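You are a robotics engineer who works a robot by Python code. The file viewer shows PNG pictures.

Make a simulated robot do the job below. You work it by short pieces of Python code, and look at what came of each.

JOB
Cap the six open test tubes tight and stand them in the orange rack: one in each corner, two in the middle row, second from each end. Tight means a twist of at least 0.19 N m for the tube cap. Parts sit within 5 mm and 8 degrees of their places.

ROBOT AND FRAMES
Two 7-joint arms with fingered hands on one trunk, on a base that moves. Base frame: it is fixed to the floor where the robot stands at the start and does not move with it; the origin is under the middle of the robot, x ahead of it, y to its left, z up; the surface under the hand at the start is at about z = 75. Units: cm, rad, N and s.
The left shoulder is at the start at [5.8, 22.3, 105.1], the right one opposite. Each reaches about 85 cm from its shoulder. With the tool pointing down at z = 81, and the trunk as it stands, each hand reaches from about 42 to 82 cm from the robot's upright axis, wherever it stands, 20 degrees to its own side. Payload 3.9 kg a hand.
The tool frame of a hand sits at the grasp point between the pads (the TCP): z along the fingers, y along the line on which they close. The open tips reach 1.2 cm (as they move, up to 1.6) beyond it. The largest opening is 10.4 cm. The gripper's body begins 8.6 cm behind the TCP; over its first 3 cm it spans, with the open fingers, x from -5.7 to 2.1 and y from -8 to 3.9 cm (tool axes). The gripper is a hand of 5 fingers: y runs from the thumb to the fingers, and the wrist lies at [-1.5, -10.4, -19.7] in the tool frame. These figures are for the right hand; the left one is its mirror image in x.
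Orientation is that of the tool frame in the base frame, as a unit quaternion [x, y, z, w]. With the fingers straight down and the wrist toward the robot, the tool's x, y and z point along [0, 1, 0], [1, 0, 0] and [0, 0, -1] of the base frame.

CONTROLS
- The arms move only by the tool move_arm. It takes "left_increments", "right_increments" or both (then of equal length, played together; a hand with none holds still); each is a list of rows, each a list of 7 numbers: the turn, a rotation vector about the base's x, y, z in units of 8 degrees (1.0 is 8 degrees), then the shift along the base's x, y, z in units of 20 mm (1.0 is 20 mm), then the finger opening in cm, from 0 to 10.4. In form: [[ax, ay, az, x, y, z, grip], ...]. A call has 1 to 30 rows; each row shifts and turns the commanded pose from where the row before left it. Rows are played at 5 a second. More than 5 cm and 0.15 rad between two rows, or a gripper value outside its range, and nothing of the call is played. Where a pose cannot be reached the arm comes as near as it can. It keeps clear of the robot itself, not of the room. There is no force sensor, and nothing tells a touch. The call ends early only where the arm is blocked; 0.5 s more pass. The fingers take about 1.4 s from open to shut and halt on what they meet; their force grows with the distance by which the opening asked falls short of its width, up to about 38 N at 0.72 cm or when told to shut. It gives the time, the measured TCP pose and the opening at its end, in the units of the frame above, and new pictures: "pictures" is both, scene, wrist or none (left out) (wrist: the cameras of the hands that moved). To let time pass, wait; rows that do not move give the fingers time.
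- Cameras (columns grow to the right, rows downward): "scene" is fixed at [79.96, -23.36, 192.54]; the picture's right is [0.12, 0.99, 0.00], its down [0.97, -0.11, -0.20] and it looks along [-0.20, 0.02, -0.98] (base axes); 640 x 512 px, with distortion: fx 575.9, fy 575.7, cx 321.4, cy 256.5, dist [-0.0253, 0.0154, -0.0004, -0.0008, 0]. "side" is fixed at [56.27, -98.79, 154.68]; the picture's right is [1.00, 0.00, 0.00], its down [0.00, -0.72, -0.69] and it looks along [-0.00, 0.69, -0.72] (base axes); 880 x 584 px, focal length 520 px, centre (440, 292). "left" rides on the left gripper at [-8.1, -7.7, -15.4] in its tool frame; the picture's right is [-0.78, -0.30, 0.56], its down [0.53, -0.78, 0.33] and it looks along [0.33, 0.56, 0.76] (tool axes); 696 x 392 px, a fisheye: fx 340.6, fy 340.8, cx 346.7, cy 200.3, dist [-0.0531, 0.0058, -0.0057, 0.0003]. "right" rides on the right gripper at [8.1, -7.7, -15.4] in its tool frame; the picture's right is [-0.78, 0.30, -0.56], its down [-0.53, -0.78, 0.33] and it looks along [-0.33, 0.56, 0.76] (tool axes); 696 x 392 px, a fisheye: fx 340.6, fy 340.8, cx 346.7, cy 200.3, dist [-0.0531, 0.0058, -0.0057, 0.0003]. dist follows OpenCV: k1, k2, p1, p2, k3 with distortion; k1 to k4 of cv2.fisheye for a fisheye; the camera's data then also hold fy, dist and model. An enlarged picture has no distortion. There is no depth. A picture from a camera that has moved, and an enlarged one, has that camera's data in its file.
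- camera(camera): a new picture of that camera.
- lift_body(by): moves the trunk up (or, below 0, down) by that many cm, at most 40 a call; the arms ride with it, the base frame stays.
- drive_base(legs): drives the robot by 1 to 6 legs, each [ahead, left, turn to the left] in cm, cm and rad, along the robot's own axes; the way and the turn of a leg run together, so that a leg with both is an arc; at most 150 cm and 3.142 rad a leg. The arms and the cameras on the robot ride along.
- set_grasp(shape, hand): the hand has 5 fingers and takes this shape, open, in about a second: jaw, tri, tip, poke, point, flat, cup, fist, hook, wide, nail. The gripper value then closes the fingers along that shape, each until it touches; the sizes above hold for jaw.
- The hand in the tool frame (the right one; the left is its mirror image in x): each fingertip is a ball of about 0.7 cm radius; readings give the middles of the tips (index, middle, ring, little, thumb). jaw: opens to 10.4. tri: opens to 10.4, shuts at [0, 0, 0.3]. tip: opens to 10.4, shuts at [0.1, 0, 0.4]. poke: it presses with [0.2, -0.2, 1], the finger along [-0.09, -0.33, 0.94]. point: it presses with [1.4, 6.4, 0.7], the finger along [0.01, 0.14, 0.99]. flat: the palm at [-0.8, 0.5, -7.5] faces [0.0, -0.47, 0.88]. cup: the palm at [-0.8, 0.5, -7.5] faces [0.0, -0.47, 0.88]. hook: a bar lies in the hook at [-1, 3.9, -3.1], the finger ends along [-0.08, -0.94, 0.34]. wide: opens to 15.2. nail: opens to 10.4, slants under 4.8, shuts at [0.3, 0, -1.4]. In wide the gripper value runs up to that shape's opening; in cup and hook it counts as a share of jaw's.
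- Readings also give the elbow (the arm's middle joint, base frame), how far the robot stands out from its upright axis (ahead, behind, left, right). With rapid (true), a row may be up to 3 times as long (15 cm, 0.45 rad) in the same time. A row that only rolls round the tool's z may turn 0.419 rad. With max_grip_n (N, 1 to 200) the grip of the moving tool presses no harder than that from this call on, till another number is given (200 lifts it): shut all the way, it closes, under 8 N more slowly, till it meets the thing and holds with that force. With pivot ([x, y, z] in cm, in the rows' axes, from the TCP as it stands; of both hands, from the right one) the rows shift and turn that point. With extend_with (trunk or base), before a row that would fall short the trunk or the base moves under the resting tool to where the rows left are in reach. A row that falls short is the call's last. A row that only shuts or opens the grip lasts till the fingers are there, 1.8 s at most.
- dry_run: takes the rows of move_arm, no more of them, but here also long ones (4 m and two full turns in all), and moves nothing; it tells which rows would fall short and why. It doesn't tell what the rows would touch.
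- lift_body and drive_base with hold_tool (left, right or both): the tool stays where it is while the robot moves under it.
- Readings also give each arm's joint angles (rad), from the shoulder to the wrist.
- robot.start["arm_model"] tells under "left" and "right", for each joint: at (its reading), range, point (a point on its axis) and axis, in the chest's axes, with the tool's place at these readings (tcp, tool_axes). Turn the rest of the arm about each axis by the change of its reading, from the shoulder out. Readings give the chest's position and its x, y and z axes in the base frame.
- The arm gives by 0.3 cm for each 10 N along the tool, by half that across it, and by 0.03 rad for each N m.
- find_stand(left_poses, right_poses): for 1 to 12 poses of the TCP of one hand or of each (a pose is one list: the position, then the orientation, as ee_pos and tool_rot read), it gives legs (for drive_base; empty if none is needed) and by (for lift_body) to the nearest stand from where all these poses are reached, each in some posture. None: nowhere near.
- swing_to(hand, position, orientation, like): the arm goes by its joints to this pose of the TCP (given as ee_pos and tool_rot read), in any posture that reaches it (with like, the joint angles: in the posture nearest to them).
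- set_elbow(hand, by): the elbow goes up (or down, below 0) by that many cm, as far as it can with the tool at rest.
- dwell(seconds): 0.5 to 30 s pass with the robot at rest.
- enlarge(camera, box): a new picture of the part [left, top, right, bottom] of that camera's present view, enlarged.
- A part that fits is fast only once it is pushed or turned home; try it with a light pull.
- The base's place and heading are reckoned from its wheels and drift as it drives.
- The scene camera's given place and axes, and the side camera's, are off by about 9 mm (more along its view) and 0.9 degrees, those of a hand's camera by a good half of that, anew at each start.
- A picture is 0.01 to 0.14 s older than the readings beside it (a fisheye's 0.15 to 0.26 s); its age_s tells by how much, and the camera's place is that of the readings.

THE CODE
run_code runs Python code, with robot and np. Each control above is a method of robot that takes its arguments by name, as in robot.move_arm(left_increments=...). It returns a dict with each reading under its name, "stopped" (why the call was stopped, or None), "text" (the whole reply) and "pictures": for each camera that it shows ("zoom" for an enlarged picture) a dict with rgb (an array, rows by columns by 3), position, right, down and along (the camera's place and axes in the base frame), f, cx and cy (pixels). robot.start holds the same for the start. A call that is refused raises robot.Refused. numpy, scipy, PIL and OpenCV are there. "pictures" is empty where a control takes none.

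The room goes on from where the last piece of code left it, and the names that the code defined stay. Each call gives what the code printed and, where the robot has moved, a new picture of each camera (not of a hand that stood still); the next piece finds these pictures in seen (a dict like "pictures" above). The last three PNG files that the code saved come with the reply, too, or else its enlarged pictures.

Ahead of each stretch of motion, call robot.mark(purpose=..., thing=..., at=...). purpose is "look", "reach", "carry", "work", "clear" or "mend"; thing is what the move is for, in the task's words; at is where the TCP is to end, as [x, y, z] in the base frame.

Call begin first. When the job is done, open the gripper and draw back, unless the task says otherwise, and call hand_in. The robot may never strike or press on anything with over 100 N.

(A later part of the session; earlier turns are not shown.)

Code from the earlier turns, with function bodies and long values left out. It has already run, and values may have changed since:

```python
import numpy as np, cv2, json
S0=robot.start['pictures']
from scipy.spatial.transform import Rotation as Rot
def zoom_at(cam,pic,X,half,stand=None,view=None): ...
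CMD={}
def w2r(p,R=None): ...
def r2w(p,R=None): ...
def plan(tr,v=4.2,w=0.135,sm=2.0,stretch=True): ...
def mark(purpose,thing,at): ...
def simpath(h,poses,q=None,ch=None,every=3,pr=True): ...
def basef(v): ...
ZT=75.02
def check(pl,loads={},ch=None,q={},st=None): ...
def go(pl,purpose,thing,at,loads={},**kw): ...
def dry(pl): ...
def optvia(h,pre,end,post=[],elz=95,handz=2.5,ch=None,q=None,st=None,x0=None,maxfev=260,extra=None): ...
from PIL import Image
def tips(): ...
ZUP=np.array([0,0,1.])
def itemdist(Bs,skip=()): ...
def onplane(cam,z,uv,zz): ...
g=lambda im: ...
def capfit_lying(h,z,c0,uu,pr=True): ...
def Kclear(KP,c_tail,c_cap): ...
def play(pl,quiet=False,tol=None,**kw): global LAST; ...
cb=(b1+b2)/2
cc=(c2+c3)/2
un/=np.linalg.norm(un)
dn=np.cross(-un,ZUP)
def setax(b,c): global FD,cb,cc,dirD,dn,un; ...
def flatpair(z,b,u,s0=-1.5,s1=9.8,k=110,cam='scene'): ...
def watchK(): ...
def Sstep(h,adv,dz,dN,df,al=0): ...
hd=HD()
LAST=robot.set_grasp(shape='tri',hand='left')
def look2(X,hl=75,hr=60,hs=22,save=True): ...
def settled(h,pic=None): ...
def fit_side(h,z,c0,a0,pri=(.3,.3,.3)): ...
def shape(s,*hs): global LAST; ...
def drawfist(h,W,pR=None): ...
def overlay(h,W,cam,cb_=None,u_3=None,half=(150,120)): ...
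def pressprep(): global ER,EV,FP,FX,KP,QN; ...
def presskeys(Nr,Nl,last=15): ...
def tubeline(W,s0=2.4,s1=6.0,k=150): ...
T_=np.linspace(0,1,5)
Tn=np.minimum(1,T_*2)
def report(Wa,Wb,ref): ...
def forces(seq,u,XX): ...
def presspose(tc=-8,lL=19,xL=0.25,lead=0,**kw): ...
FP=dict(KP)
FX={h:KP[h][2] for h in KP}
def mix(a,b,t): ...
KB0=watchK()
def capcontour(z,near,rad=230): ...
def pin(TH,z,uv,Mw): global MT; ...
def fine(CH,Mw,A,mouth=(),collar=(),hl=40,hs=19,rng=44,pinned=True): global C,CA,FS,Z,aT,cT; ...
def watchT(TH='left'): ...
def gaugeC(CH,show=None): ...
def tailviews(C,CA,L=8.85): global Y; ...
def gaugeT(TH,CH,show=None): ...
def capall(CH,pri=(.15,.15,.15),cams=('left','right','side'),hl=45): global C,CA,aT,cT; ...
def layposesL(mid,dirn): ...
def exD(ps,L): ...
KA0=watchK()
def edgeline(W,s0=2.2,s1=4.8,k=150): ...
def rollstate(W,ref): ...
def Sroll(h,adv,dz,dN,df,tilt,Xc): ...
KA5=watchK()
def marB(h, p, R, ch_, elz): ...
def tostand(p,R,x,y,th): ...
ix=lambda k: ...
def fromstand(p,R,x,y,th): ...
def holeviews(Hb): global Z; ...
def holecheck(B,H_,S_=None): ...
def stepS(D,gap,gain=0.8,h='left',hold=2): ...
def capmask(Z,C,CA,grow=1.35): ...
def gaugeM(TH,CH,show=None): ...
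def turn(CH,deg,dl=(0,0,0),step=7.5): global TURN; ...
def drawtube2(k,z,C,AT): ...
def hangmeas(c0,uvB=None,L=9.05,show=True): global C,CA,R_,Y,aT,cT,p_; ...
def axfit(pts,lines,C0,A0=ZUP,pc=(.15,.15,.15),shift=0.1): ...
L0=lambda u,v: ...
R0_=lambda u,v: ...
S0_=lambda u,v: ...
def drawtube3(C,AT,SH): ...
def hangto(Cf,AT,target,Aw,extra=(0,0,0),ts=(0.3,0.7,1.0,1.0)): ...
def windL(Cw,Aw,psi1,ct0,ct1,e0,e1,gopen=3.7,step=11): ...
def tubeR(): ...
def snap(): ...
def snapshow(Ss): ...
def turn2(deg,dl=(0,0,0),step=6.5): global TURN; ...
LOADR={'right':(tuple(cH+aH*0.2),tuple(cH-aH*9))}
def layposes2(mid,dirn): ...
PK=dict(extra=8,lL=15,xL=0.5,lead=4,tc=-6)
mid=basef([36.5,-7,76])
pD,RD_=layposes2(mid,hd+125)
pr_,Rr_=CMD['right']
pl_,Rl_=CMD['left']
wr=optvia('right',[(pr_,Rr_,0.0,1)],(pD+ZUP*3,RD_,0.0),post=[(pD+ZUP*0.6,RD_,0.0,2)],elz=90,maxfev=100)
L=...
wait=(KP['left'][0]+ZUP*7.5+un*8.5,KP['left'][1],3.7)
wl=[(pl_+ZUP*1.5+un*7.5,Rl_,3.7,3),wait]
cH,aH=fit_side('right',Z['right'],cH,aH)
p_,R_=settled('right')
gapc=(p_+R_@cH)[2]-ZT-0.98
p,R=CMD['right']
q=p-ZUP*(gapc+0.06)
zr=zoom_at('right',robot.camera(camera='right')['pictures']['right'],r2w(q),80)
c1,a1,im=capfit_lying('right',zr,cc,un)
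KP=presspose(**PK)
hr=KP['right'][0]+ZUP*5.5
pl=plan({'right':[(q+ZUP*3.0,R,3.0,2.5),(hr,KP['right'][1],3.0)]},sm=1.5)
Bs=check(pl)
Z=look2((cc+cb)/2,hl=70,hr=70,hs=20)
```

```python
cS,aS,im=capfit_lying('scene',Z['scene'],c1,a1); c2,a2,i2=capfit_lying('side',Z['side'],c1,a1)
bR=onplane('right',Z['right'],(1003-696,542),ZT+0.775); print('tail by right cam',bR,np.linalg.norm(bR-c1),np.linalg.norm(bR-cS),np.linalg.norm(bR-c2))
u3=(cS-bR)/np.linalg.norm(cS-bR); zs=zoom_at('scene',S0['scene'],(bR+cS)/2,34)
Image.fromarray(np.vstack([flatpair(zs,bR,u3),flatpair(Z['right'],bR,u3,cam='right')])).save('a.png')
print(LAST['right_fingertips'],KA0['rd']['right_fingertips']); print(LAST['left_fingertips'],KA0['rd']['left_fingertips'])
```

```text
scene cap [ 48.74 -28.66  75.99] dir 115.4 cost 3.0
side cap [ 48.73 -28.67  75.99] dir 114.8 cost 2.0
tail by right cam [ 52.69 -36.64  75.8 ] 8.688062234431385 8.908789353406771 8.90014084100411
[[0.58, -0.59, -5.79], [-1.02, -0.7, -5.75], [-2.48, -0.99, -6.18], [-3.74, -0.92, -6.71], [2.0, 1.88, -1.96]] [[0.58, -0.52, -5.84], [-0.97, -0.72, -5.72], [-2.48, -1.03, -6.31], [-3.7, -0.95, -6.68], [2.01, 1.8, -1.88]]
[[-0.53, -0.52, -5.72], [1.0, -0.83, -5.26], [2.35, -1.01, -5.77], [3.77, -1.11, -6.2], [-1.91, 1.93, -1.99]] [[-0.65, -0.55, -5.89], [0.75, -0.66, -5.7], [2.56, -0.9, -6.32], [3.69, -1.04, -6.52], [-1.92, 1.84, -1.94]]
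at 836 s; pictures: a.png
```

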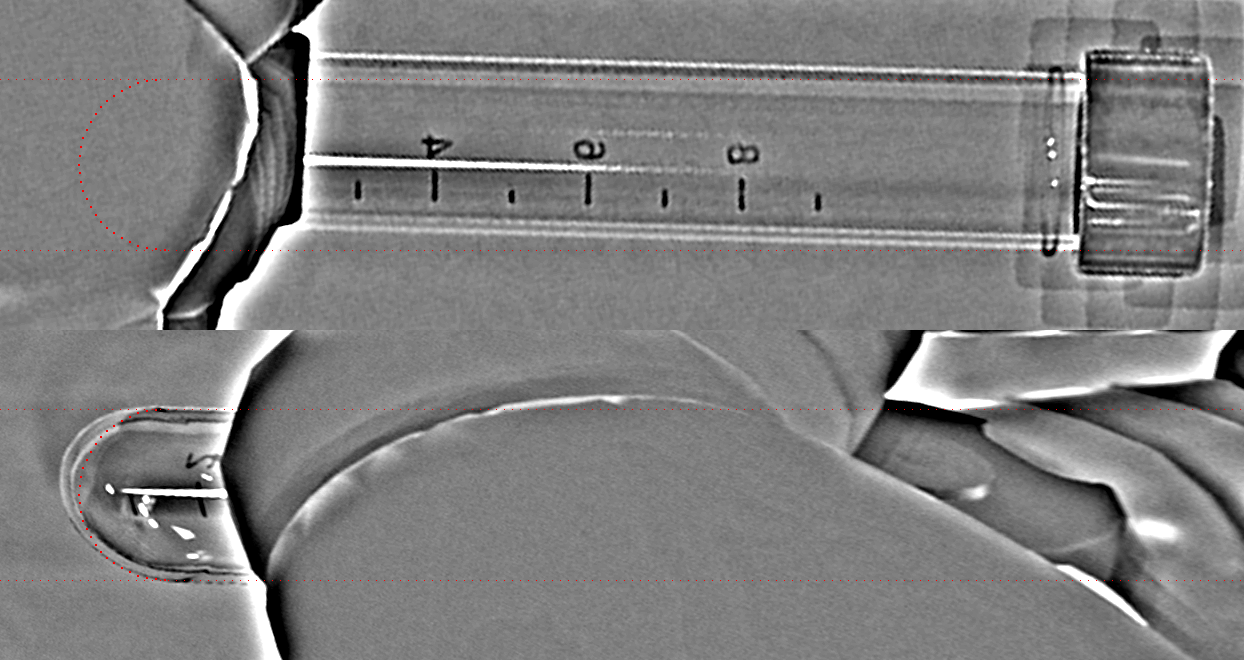

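```python
setax(np.array([52.58,-36.65,75.8]),np.array([48.76,-28.70,76])); KP=presspose(**PK); print(Kclear(KP,cb,cc))
pl=plan({'left':[(KP['left'][0]+ZUP*3.5+un*1.5,KP['left'][1],0.0,4),(KP['left'][0]+ZUP*0.9,KP['left'][1],0.0,2)],'right':[(KP['right'][0]+ZUP*1.1,KP['right'][1],0.0,6)]},sm=1.5); Bs=check(pl); itemdist(Bs)
go(pl,'reach','tube cap',KP['left'][0]+ZUP*0.9)
KC0=watchK(); u3=(cc-cb)/np.linalg.norm(cc-cb)
pressprep(); print(tubeline(KC0)); print(LAST['left_fingertips'],LAST['right_fingertips'])
Image.fromarray(np.vstack([np.hstack([overlay('right',W_,cam) for W_ in(KB0,KA0,KC0)]) for cam in('scene','side')])).save('a.png')
Image.fromarray(np.vstack([np.hstack([overlay('left',W_,cam) for W_ in(KB0,KA0,KC0)]) for cam in('scene','side')])).save('b.png')
Image.fromarray(np.vstack([drawfist('right',KC0),drawfist('left',KC0)])).save('c.png')
```

```text
tail [ 52.58 -36.65] cap [ 48.76 -28.7 ] len 8.82 dir 115.7

  right table 0.90(43) i 1.68/6.74 m 0.19/5.87 r 0.18/6.28 l 1.43/7.48 th 2.55/7.25
  left table 1.22(43) i 1.36/1.03 m 0.44/0.23 r 0.67/0.96 l 2.01/2.33 th 1.59/1.29
  gap 4.06 (23,13)
left: arm-table 8.3 hand-table 2.1 rack 6.6(row 8) joint margin 0.48(j5) maxdq 0.06 ikerr 0.000 end q [ 1.13  0.56 -1.71  1.6   2.38 -0.7  -1.22] elbow [ 50.  13. 100.]
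right: arm-table 8.4 hand-table 2.0 rack 33.5(row 8) joint margin 0.43(j5) maxdq 0.02 ikerr 0.000 end q [ 1.23  0.5  -1.72  1.09  2.41 -1.55 -1.66] elbow [ 40. -60. 102.]
left-right clearance [12.4 11.9 10.4  8.9  7.3  5.9  4.9  4.3  4. ]
left to loose parts 8.1 (row 8)
right to loose parts 11.3 (row 8)
rows 8 | every row is in reach
left t=838.7 pos [ 47.11 -28.03  75.64] err [-0.01  0.01  0.22] rot err [ 0.  0. -0.] grip 9.61
right t=838.7 pos [ 49.87 -38.06  75.17] err [ 0.04 -0.15 -0.04] rot err [ 0.  0. -0.] grip 9.59
{'left': array([-0.01, -0.06, -0.16]), 'right': array([-0.07,  0.12,  0.06])} {'left': array([-0., -0., -0.]), 'right': array([-0., -0.,  0.])}
(np.float64(-0.009999999999999953), [])
[[-0.47, -0.46, -5.82], [0.99, -0.62, -5.87], [2.46, -0.95, -6.26], [3.72, -0.99, -6.68], [-2.04, 1.8, -1.96]] [[0.58, -0.59, -5.79], [-1.02, -0.7, -5.75], [-2.48, -0.99, -6.18], [-3.74, -0.92, -6.71], [2.0, 1.88, -1.96]]
at 839 s; pictures: scene, right, left, side, a.png, b.png, c.png
```

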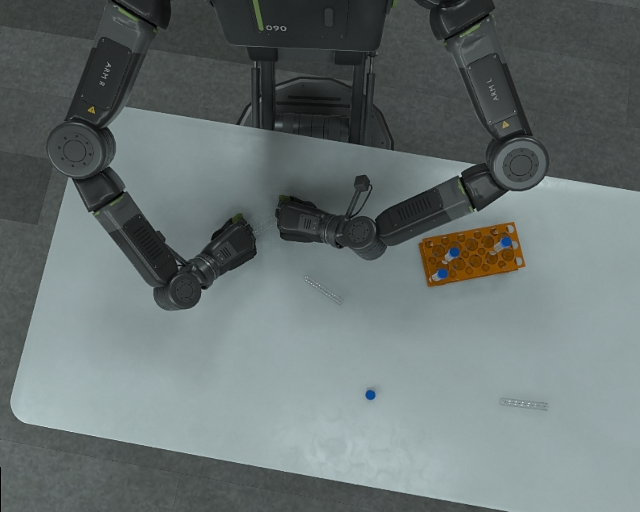

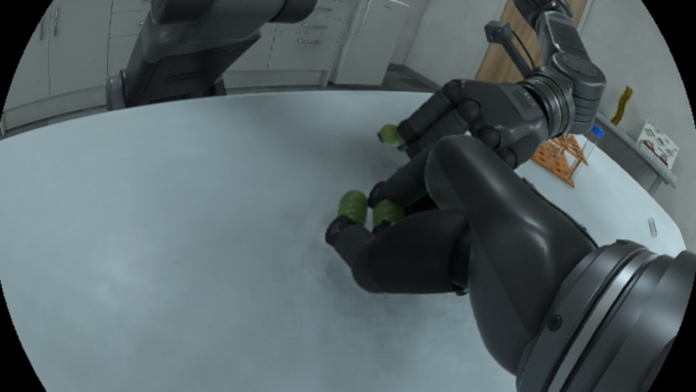

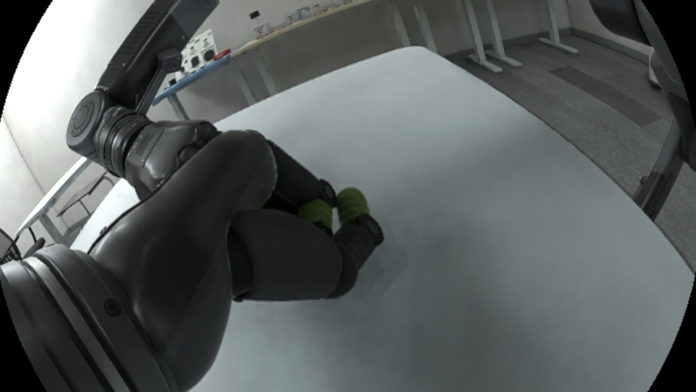

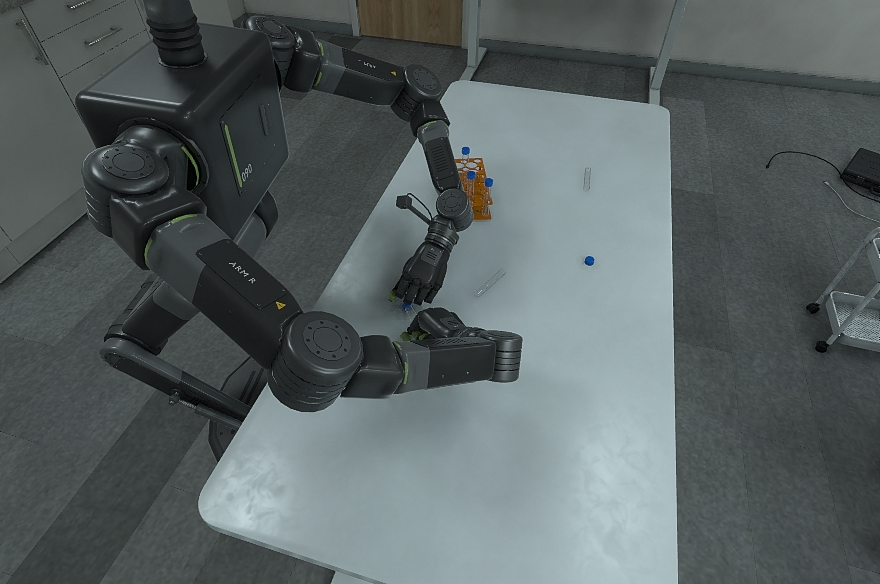

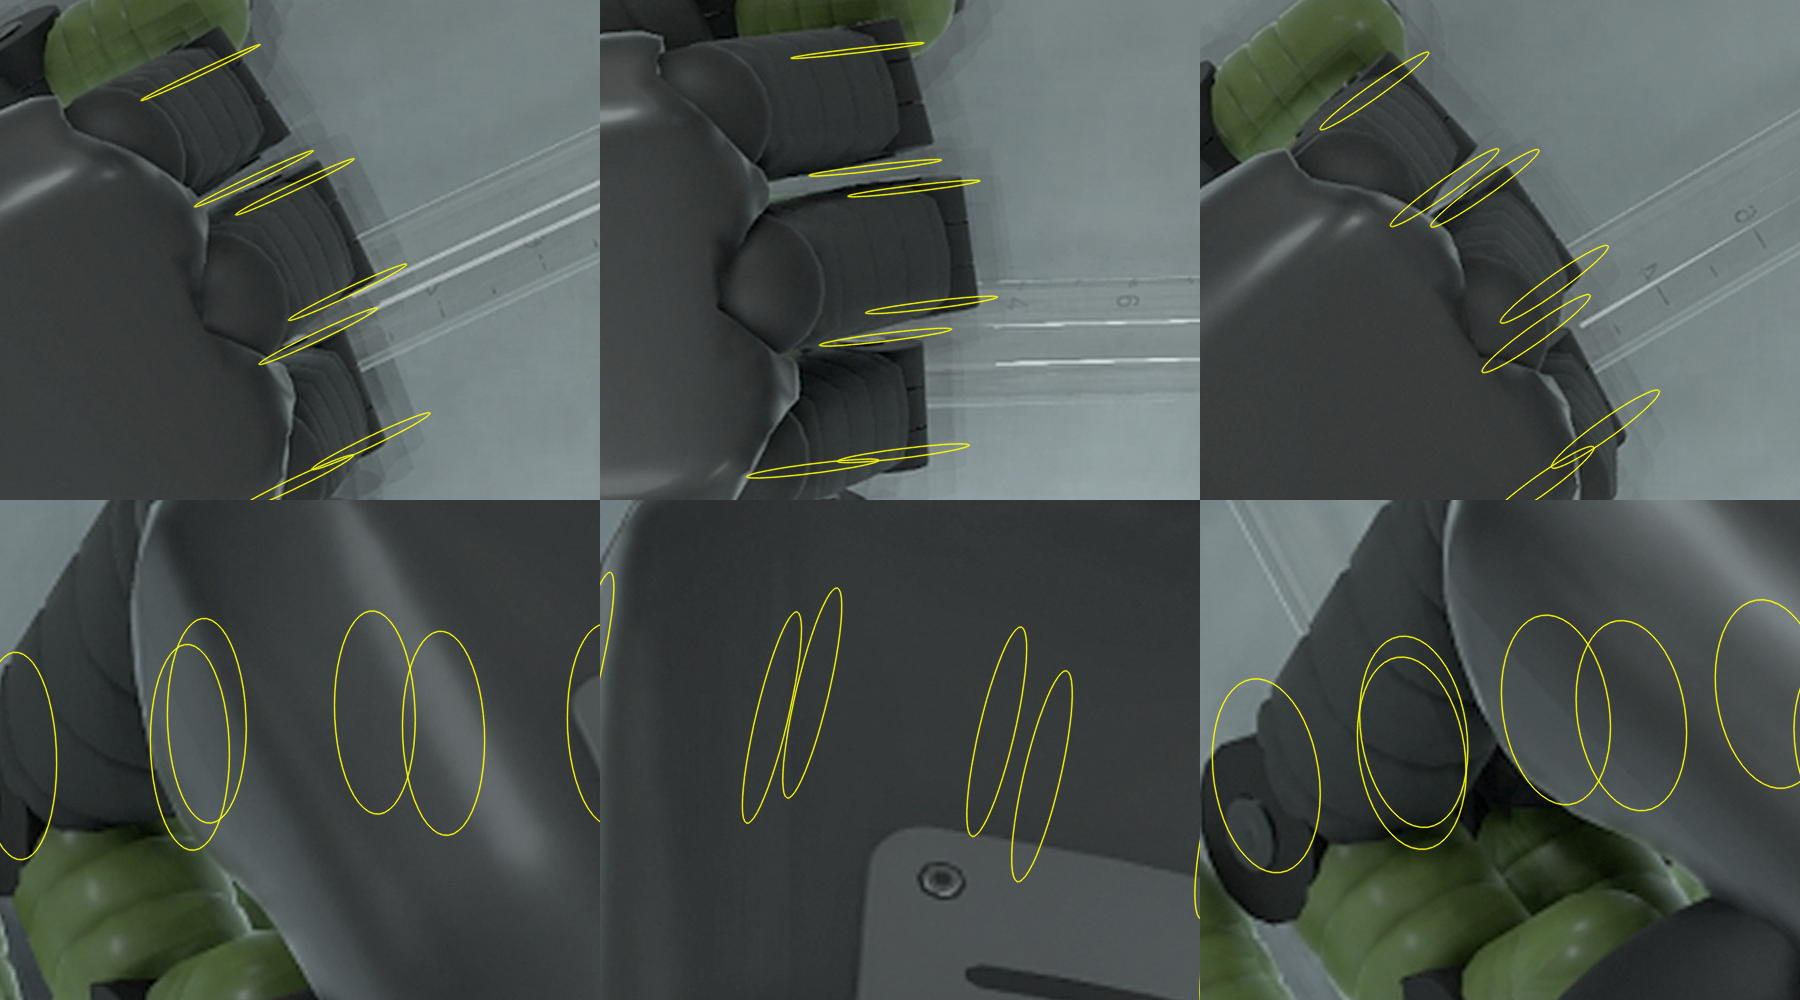

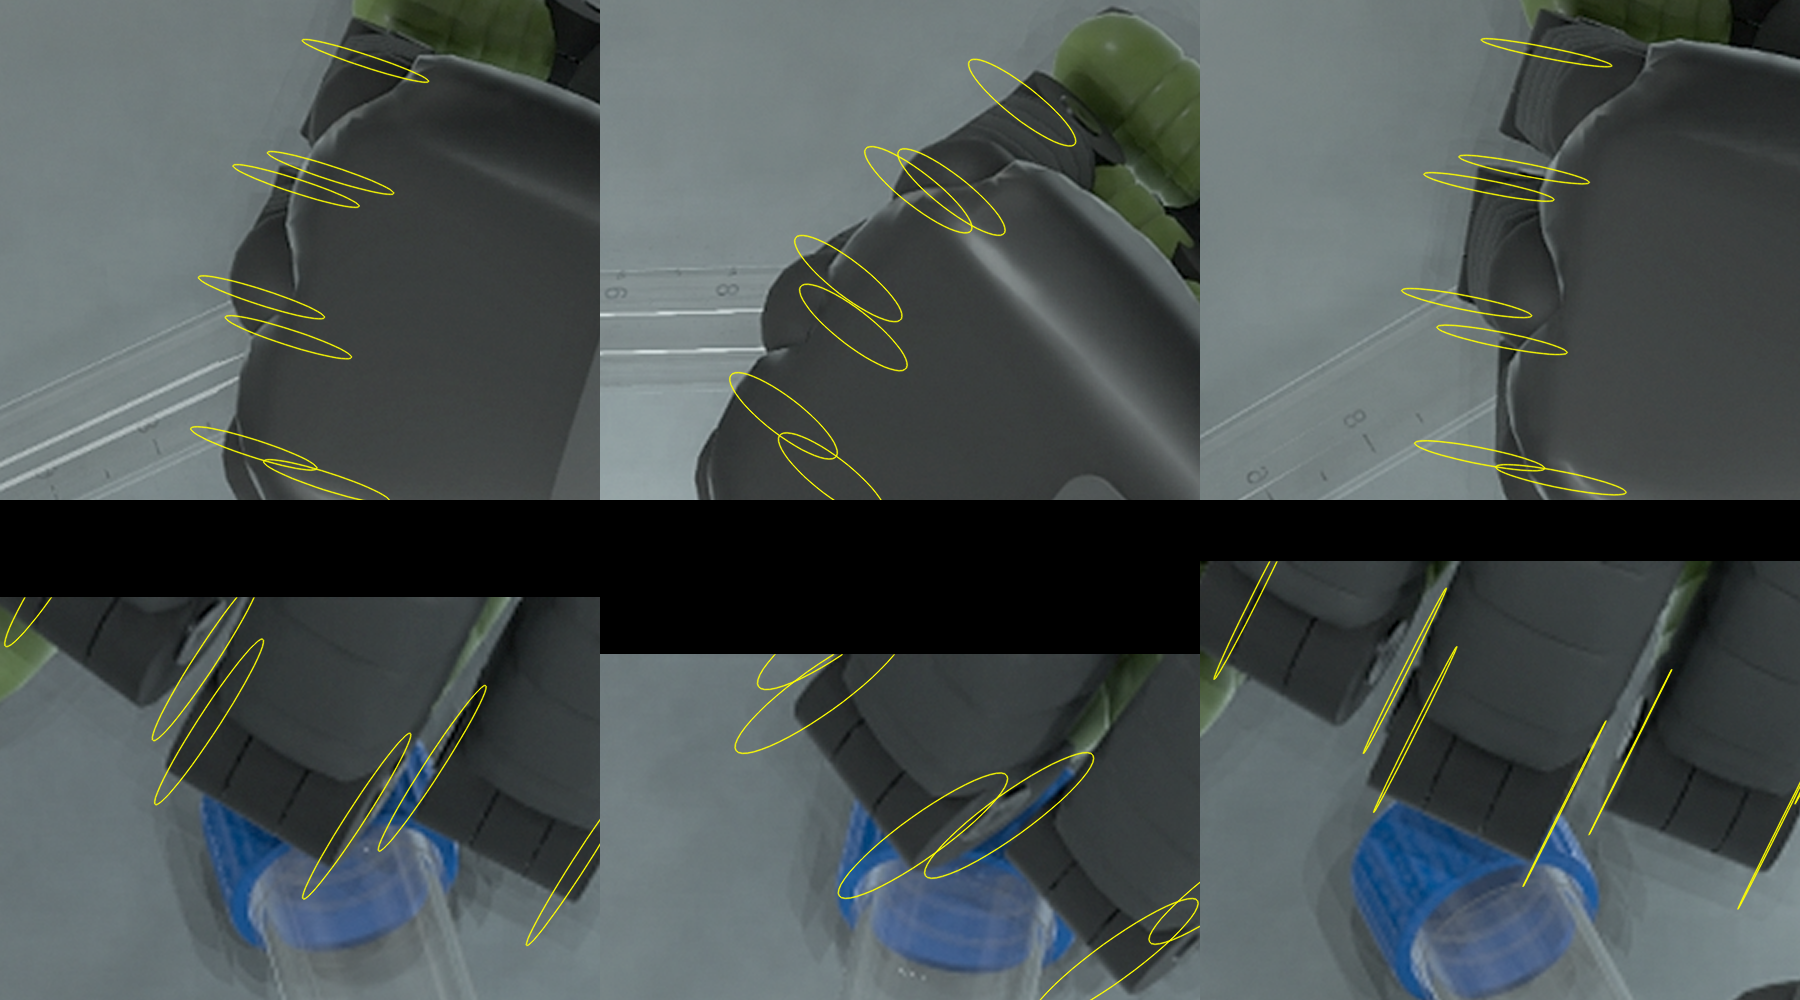

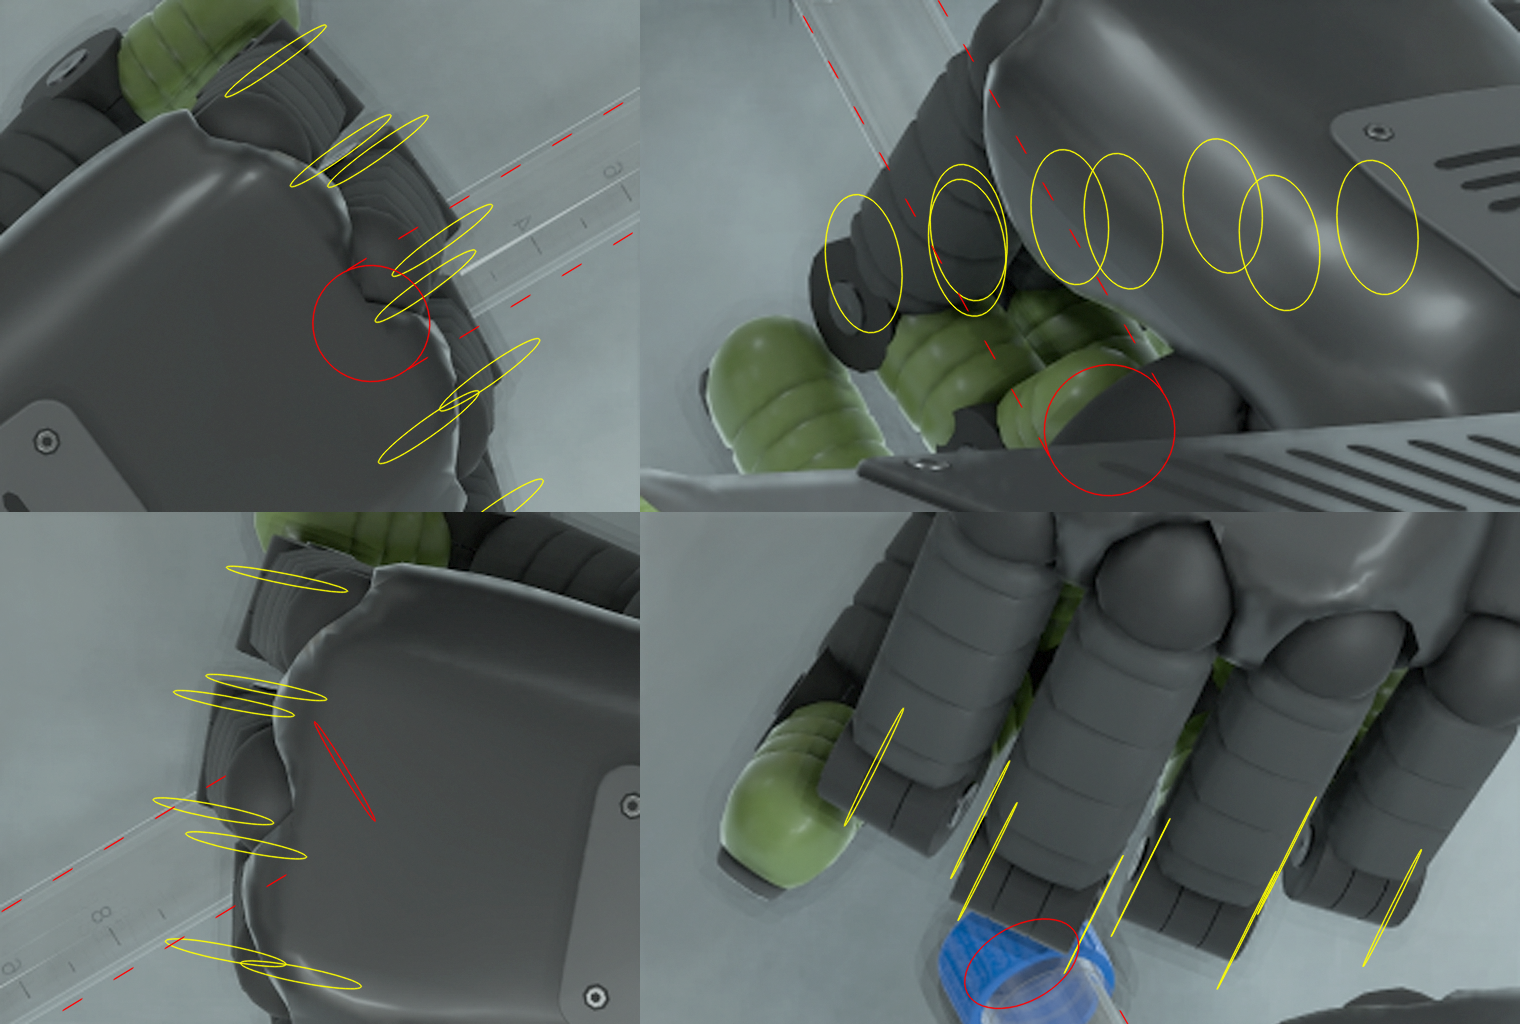

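```python
pl=presskeys(34,34)
for h in pl: print(h,(pl[h][-1][0]-FP[h][0]).round(2),(pl[h][-1][0]-CMD[h][0]).round(2))
go(pl,'work','tube cap',FP['left'][0])
KC1=watchK(); report(KC0,KC1,KC0); forces([KC0,KC1],un,FX)
```

```text
left [-1.04 -0.29 -2.  ] [-1.04 -0.29 -2.9 ]
right [-0.15  0.01 -1.55] [-0.15  0.01 -2.65]
rows 10 | every row is in reach
left t=841.1 pos [ 46.52 -28.42  74.5 ] err [ 0.45 -0.08  1.97] rot err [-0.02 -0.03  0.01] grip 9.61
right t=841.1 pos [ 49.68 -37.81  74.02] err [-0.    0.09  1.46] rot err [ 0.03 -0.04  0.01] grip 9.59
right tcp [-0.23  0.11 -1.  ] corr [-0.04 -0.14  0.15] contact fwd -0.16 ax 0.21 up -0.96 | d(err) [-0.08  0.11  1.65] along FD -0.02
left tcp [-0.48 -0.5  -1.02] corr [ 0.11 -0.11  0.12] contact fwd 0.68 ax -0.25 up -1.01 | d(err) [ 0.56 -0.2   1.88] along FD -0.42
right N 39 push 14 axial 4 | give [-0.07  0.21  1.52] [ 33. -38.   7.] resid [ 0.3 -0.5  0.6 -0.6  0.8  0.8] | real-plan [-0.15  0.1  -0.09] [ 6. -8.  3.]
left N 37 push 4 axial 4 | give [ 0.44 -0.14  1.81] [-23. -26.   8.] resid [ 0.3 -0.1 -0.4 -0.6 -0.3 -0.4] | real-plan [-0.6  -0.38 -0.02] [  6.  -8. -10.]
tail N 35 push 8.9 ax 3 | cap N 35 push 6.6 ax 2 | twist 0.131 chi2 3.0
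tail moved 0.05 cap moved 0.26 (15 deg)
along tube 8.41 along link 0.09 dist 1.93 slope -6.5
right give along push 0.02 axial 0.13 up 1.65 -> N 40.7 push 15.6 ax 3.5 | per N [-0.02  0.05] per push [ 0.04 -0.01] resid [ 0.1 -0.1  0.1  0.   0.7  0.6]
left give along push 0.42 axial -0.43 up 1.88 -> N 38.9 push 4.9 ax 2.7 | per N [0.   0.05] per push [0.05 0.  ] resid [ 0.1 -0.  -0.1 -0.5 -0.3 -0.3]
at 841 s; pictures: scene, right, left, side, a.png, b.png
```

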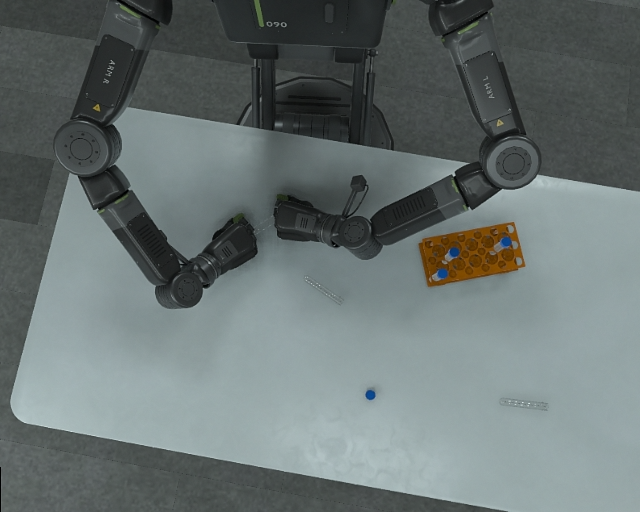

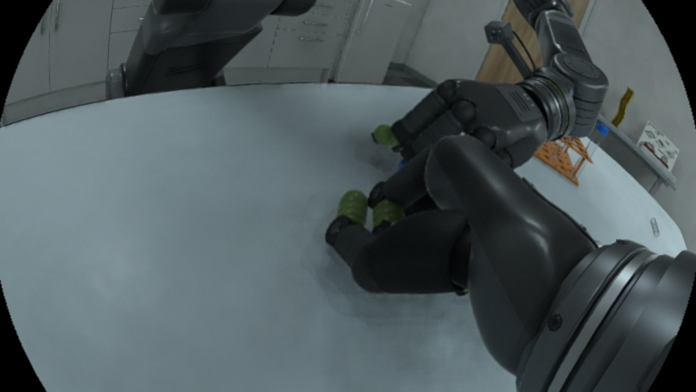

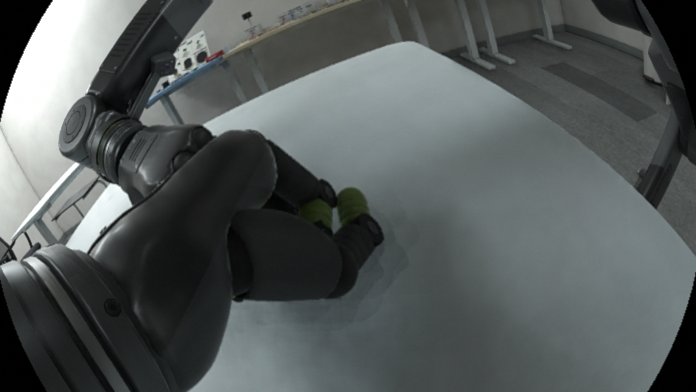

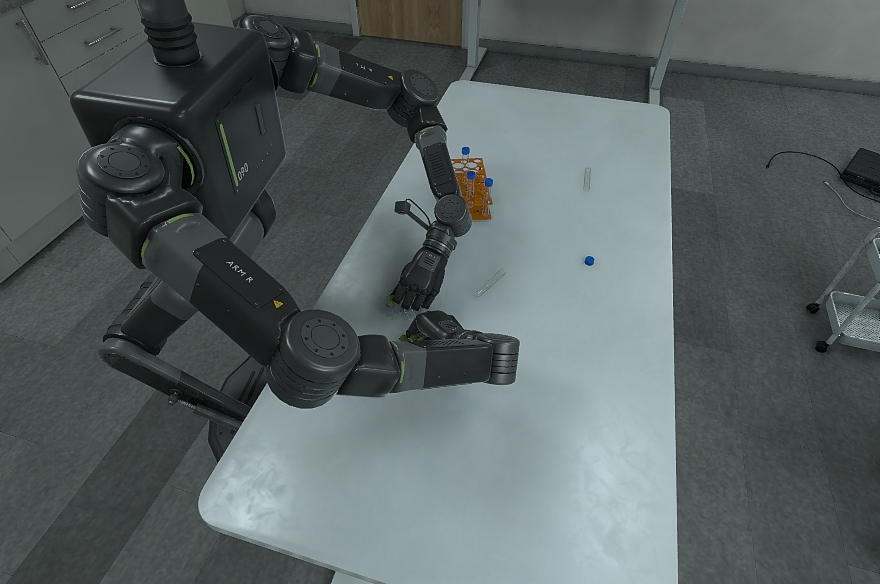

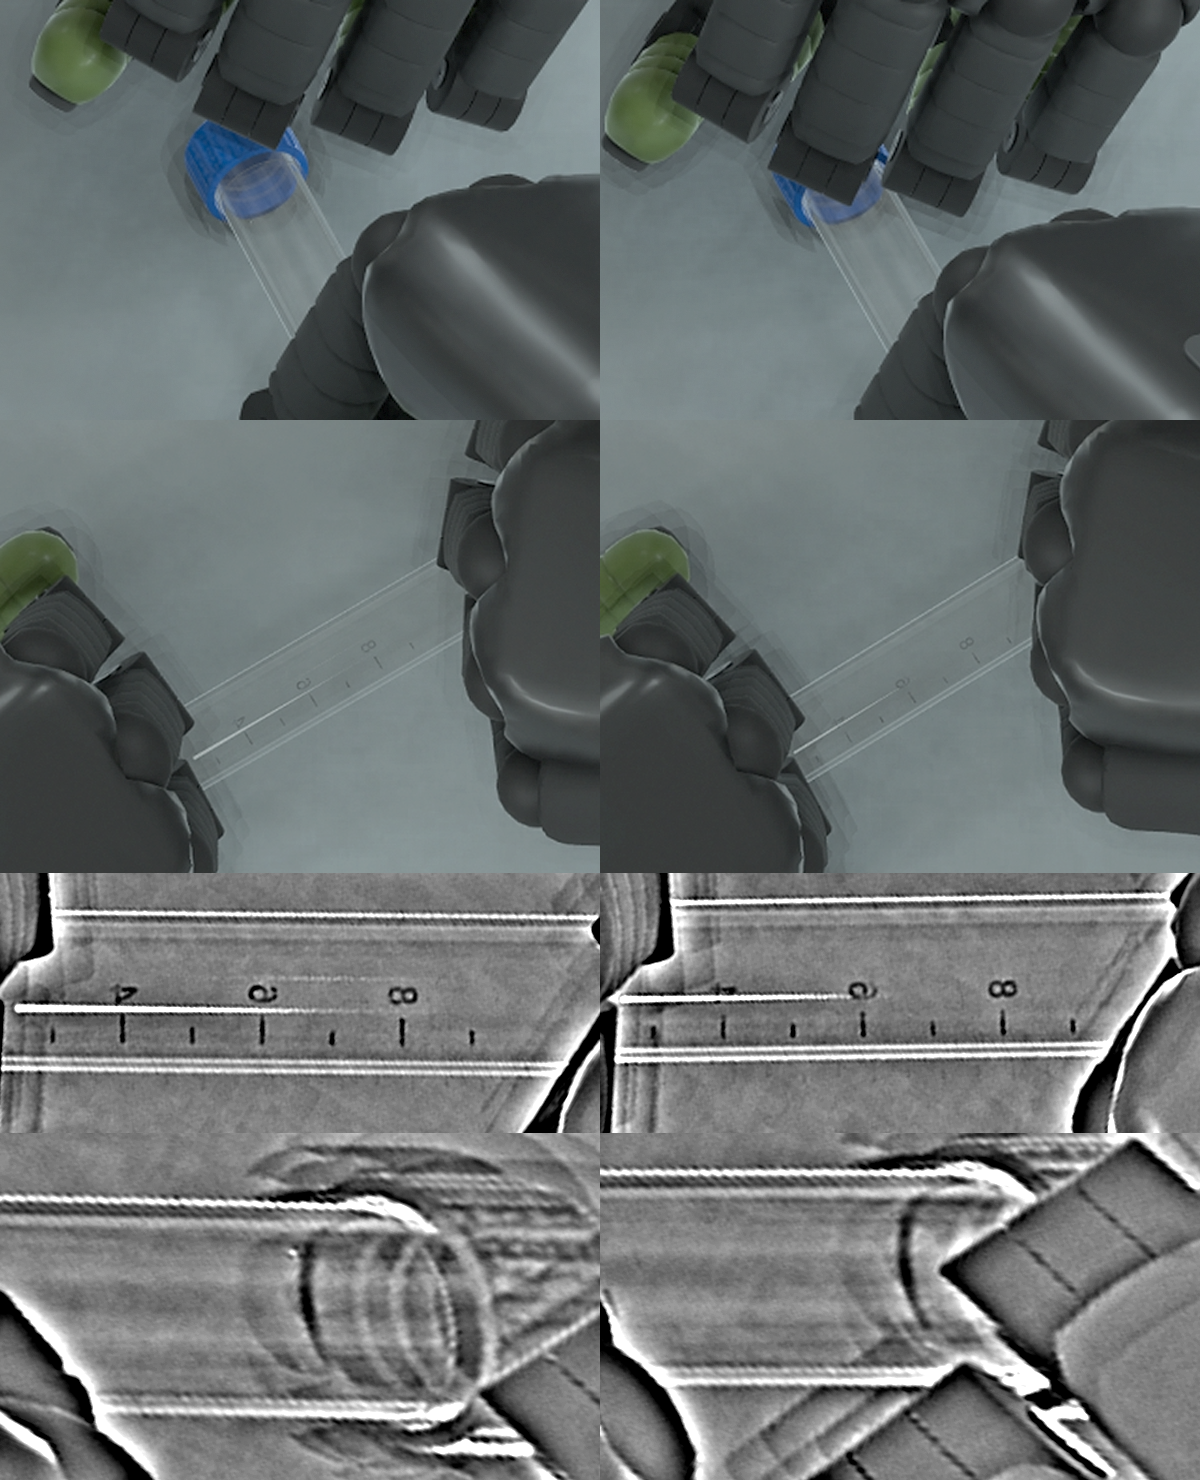

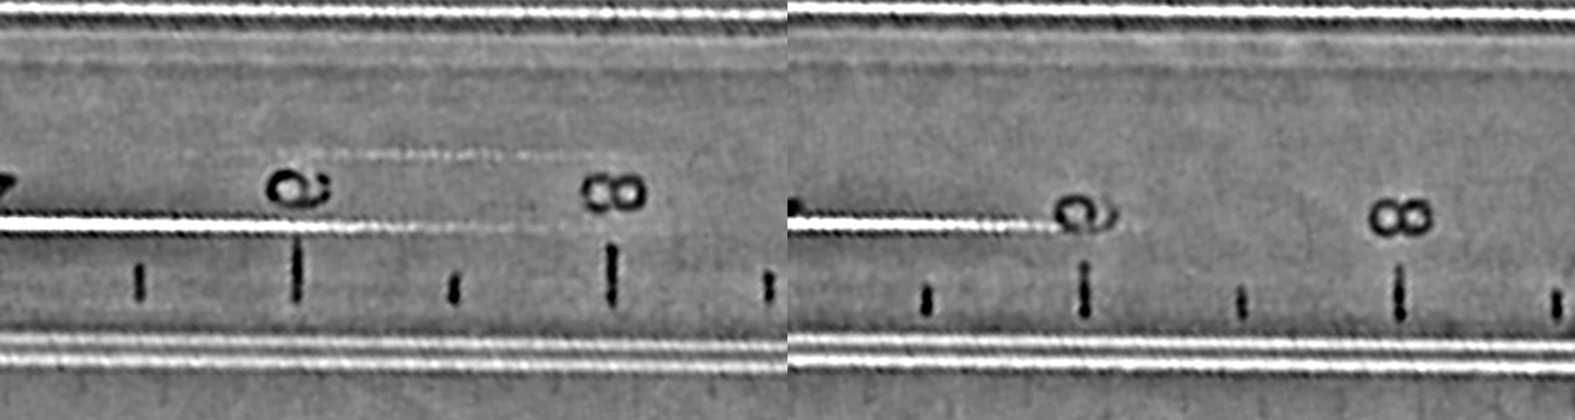

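```python
pl={'left':[Sstep('left',0.6*t,-0.05*t,0*n,6*t) for t,n in zip(T_,Tn)],'right':[Sstep('right',0.05*t,0.0*n,0*n,2*t) for t,n in zip(T_,Tn)]}
mark('work','tube cap',FP['left'][0]); play(pl)
KC2=watchK(); report(KC1,KC2,KC0); forces([KC0,KC1,KC2],un,FX)
```

```text
left t=842.5 pos [ 46.3  -28.63  74.53] err [ 0.77 -0.03  1.95] rot err [-0.03 -0.03  0.01] grip 9.61
right t=842.5 pos [ 49.7  -37.9   74.11] err [-0.03 -0.02  1.55] rot err [ 0.03 -0.04  0.01] grip 9.59
right tcp [-0.03 -0.11 -0.02] corr [-0.05 -0.02 -0.11] contact fwd -0.07 ax -0.08 up -0.02 | d(err) [-0.07 -0.13 -0.02] along FD -0.12
left tcp [-0.38 -0.12  0.04] corr [-0.16  0.09  0.01] contact fwd 0.40 ax 0.07 up 0.05 | d(err) [ 0.16  0.14 -0.01] along FD -0.20
right N 41 push 16 axial 3 | give [-0.1   0.1   1.61] [ 34. -37.   8.] resid [ 0.2 -0.3  0.3 -0.1  0.5  0.4] | real-plan [-0.13  0.01 -0.  ] [ 6. -7.  4.]
left N 37 push 10 axial 4 | give [ 0.76 -0.09  1.79] [-27. -27.  15.] resid [ 0.1  0.3 -0.   0.4 -0.4 -0.2] | real-plan [-0.82 -0.59  0.01] [  3. -10. -12.]
tail N 38 push 14.0 ax 1 | cap N 34 push 11.0 ax 1 | twist 0.213 chi2 2.8
tail moved 0.06 cap moved 0.52 (30 deg)
along tube 8.39 along link 0.01 dist 1.96 slope -6.4
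right give along push 0.14 axial 0.04 up 1.63 -> N 41.1 push 18.8 ax 1.6 | per N [-0.02  0.05] per push [ 0.04 -0.01] resid [ 0.  -0.1  0.1  0.2  0.6  0.3]
left give along push 0.62 axial -0.37 up 1.87 -> N 39.4 push 8.9 ax 5.5 | per N [0.   0.05] per push [0.05 0.  ] resid [ 0.1  0.1 -0.1  0.1 -0.7 -0.4]
at 842 s; pictures: scene, left, side, a.png, b.png
```

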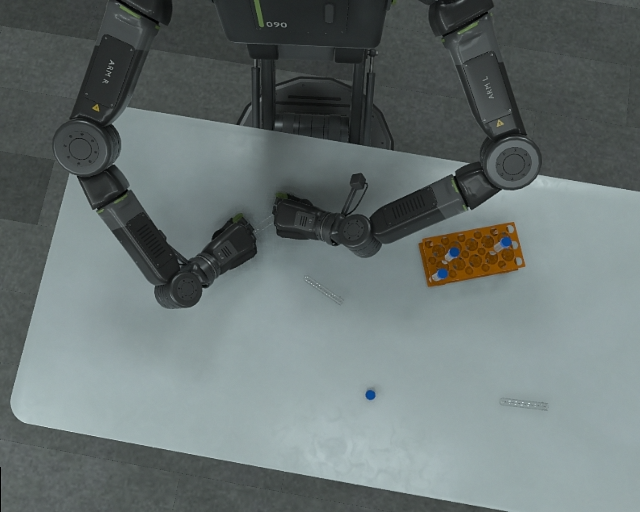

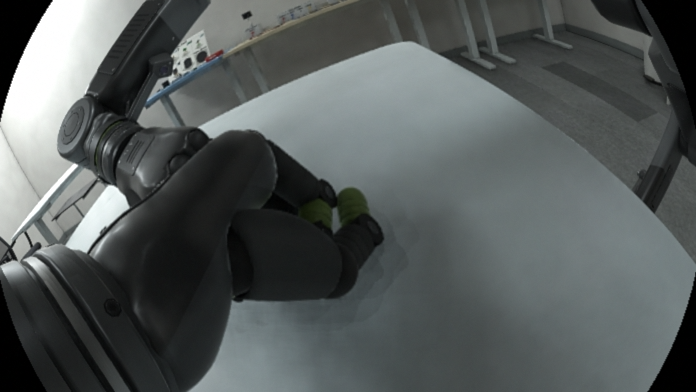

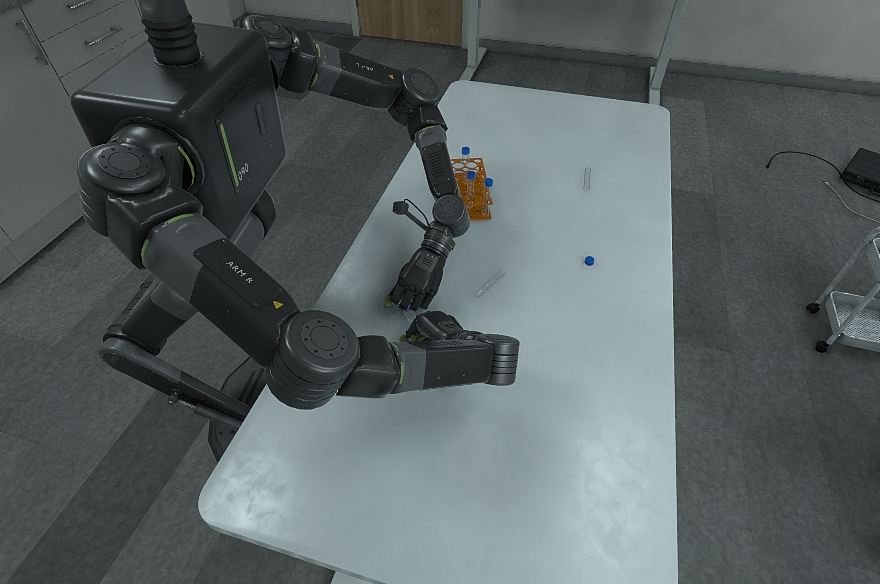

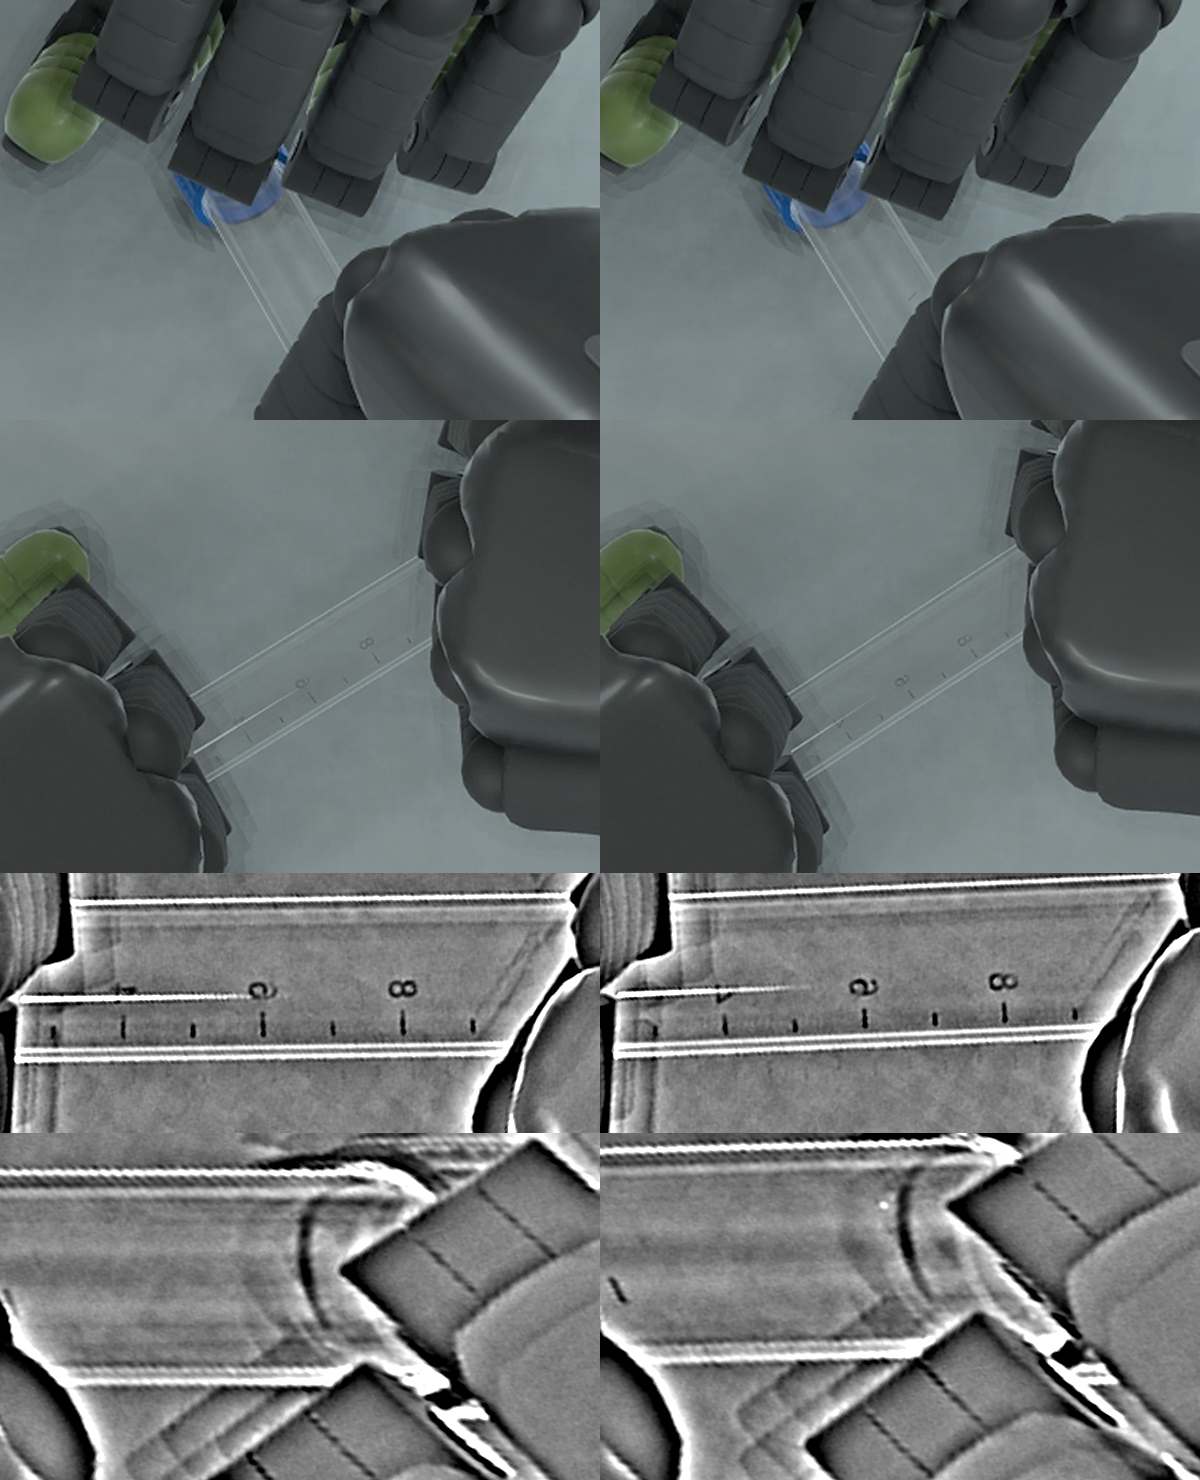

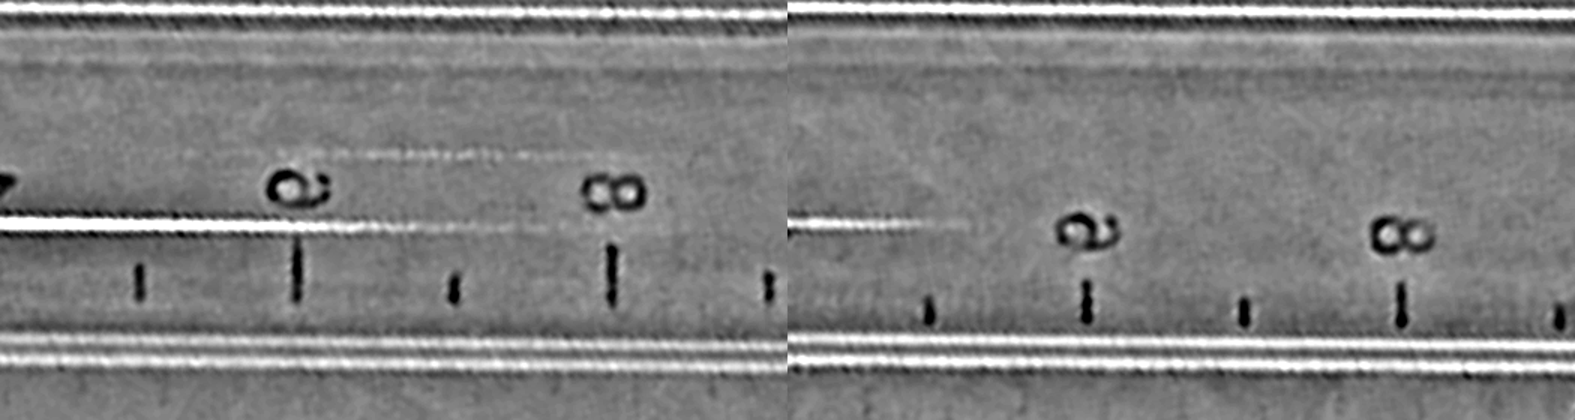

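```python
Xtop=w2r(cb+un*8.4+dn*0.6+ZUP*1.15)
pl={'left':[Sroll('left',0.5*t,0.0,0,4.5*t,2.5*t,Xtop) for t in T_],'right':[Sstep('right',0.02*t,0.03*n,0.7*n,1*t) for t,n in zip(T_,Tn)]}
print((pl['left'][-1][0]-CMD['left'][0]).round(2))
mark('work','tube cap',FP['left'][0]); play(pl)
KC3=watchK(); report(KC2,KC3,KC0); forces([KC0,KC1,KC2,KC3],un,FX)
```

```text
[-0.36 -0.17 -0.06]
left t=843.6 pos [ 45.9  -28.79  74.43] err [ 0.72 -0.02  1.91] rot err [-0.02 -0.03  0.02] grip 9.61
right t=843.6 pos [ 49.69 -37.91  74.05] err [-0.06 -0.04  1.52] rot err [ 0.03 -0.03  0.01] grip 9.59
right tcp [ 0.04  0.14 -0.  ] corr [0.05 0.15 0.06] contact fwd 0.10 ax 0.11 up -0.01 | d(err) [0.02 0.13 0.03] along FD 0.08
left tcp [-0.34 -0.16 -0.11] corr [ 0.06 -0.   -0.01] contact fwd 0.51 ax -0.01 up -0.00 | d(err) [ 0.02  0.01 -0.05] along FD -0.02
right N 40 push 17 axial 3 | give [-0.13  0.08  1.58] [ 34. -36.   9.] resid [ 0.1 -0.2  0.2 -0.2  0.3  0.4] | real-plan [-0.14  0.   -0.06] [ 6. -6.  4.]
left N 36 push 10 axial 5 | give [ 0.72 -0.08  1.75] [-25. -30.  16.] resid [ 0.1  0.3 -0.   0.4 -0.3 -0.3] | real-plan [-1.22 -0.75 -0.09] [ 27. -53. -15.]
tail N 38 push 14.3 ax 1 | cap N 33 push 11.2 ax 1 | twist 0.217 chi2 2.3
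tail moved -0.07 cap moved 0.79 (46 deg)
along tube 8.67 along link -0.31 dist 1.91 slope -3.5
right give along push 0.07 axial 0.15 up 1.66 -> N 41.1 push 16.8 ax 4.1 | per N [-0.02  0.05] per push [ 0.04 -0.01] resid [ 0.1 -0.1  0.   0.2  0.4  0.5]
left give along push 0.64 axial -0.37 up 1.82 -> N 38.7 push 9.4 ax 5.7 | per N [0.   0.05] per push [0.05 0.  ] resid [ 0.1  0.  -0.2  0.1 -1.  -0.2]
at 844 s; pictures: scene, left, side, a.png, b.png
```

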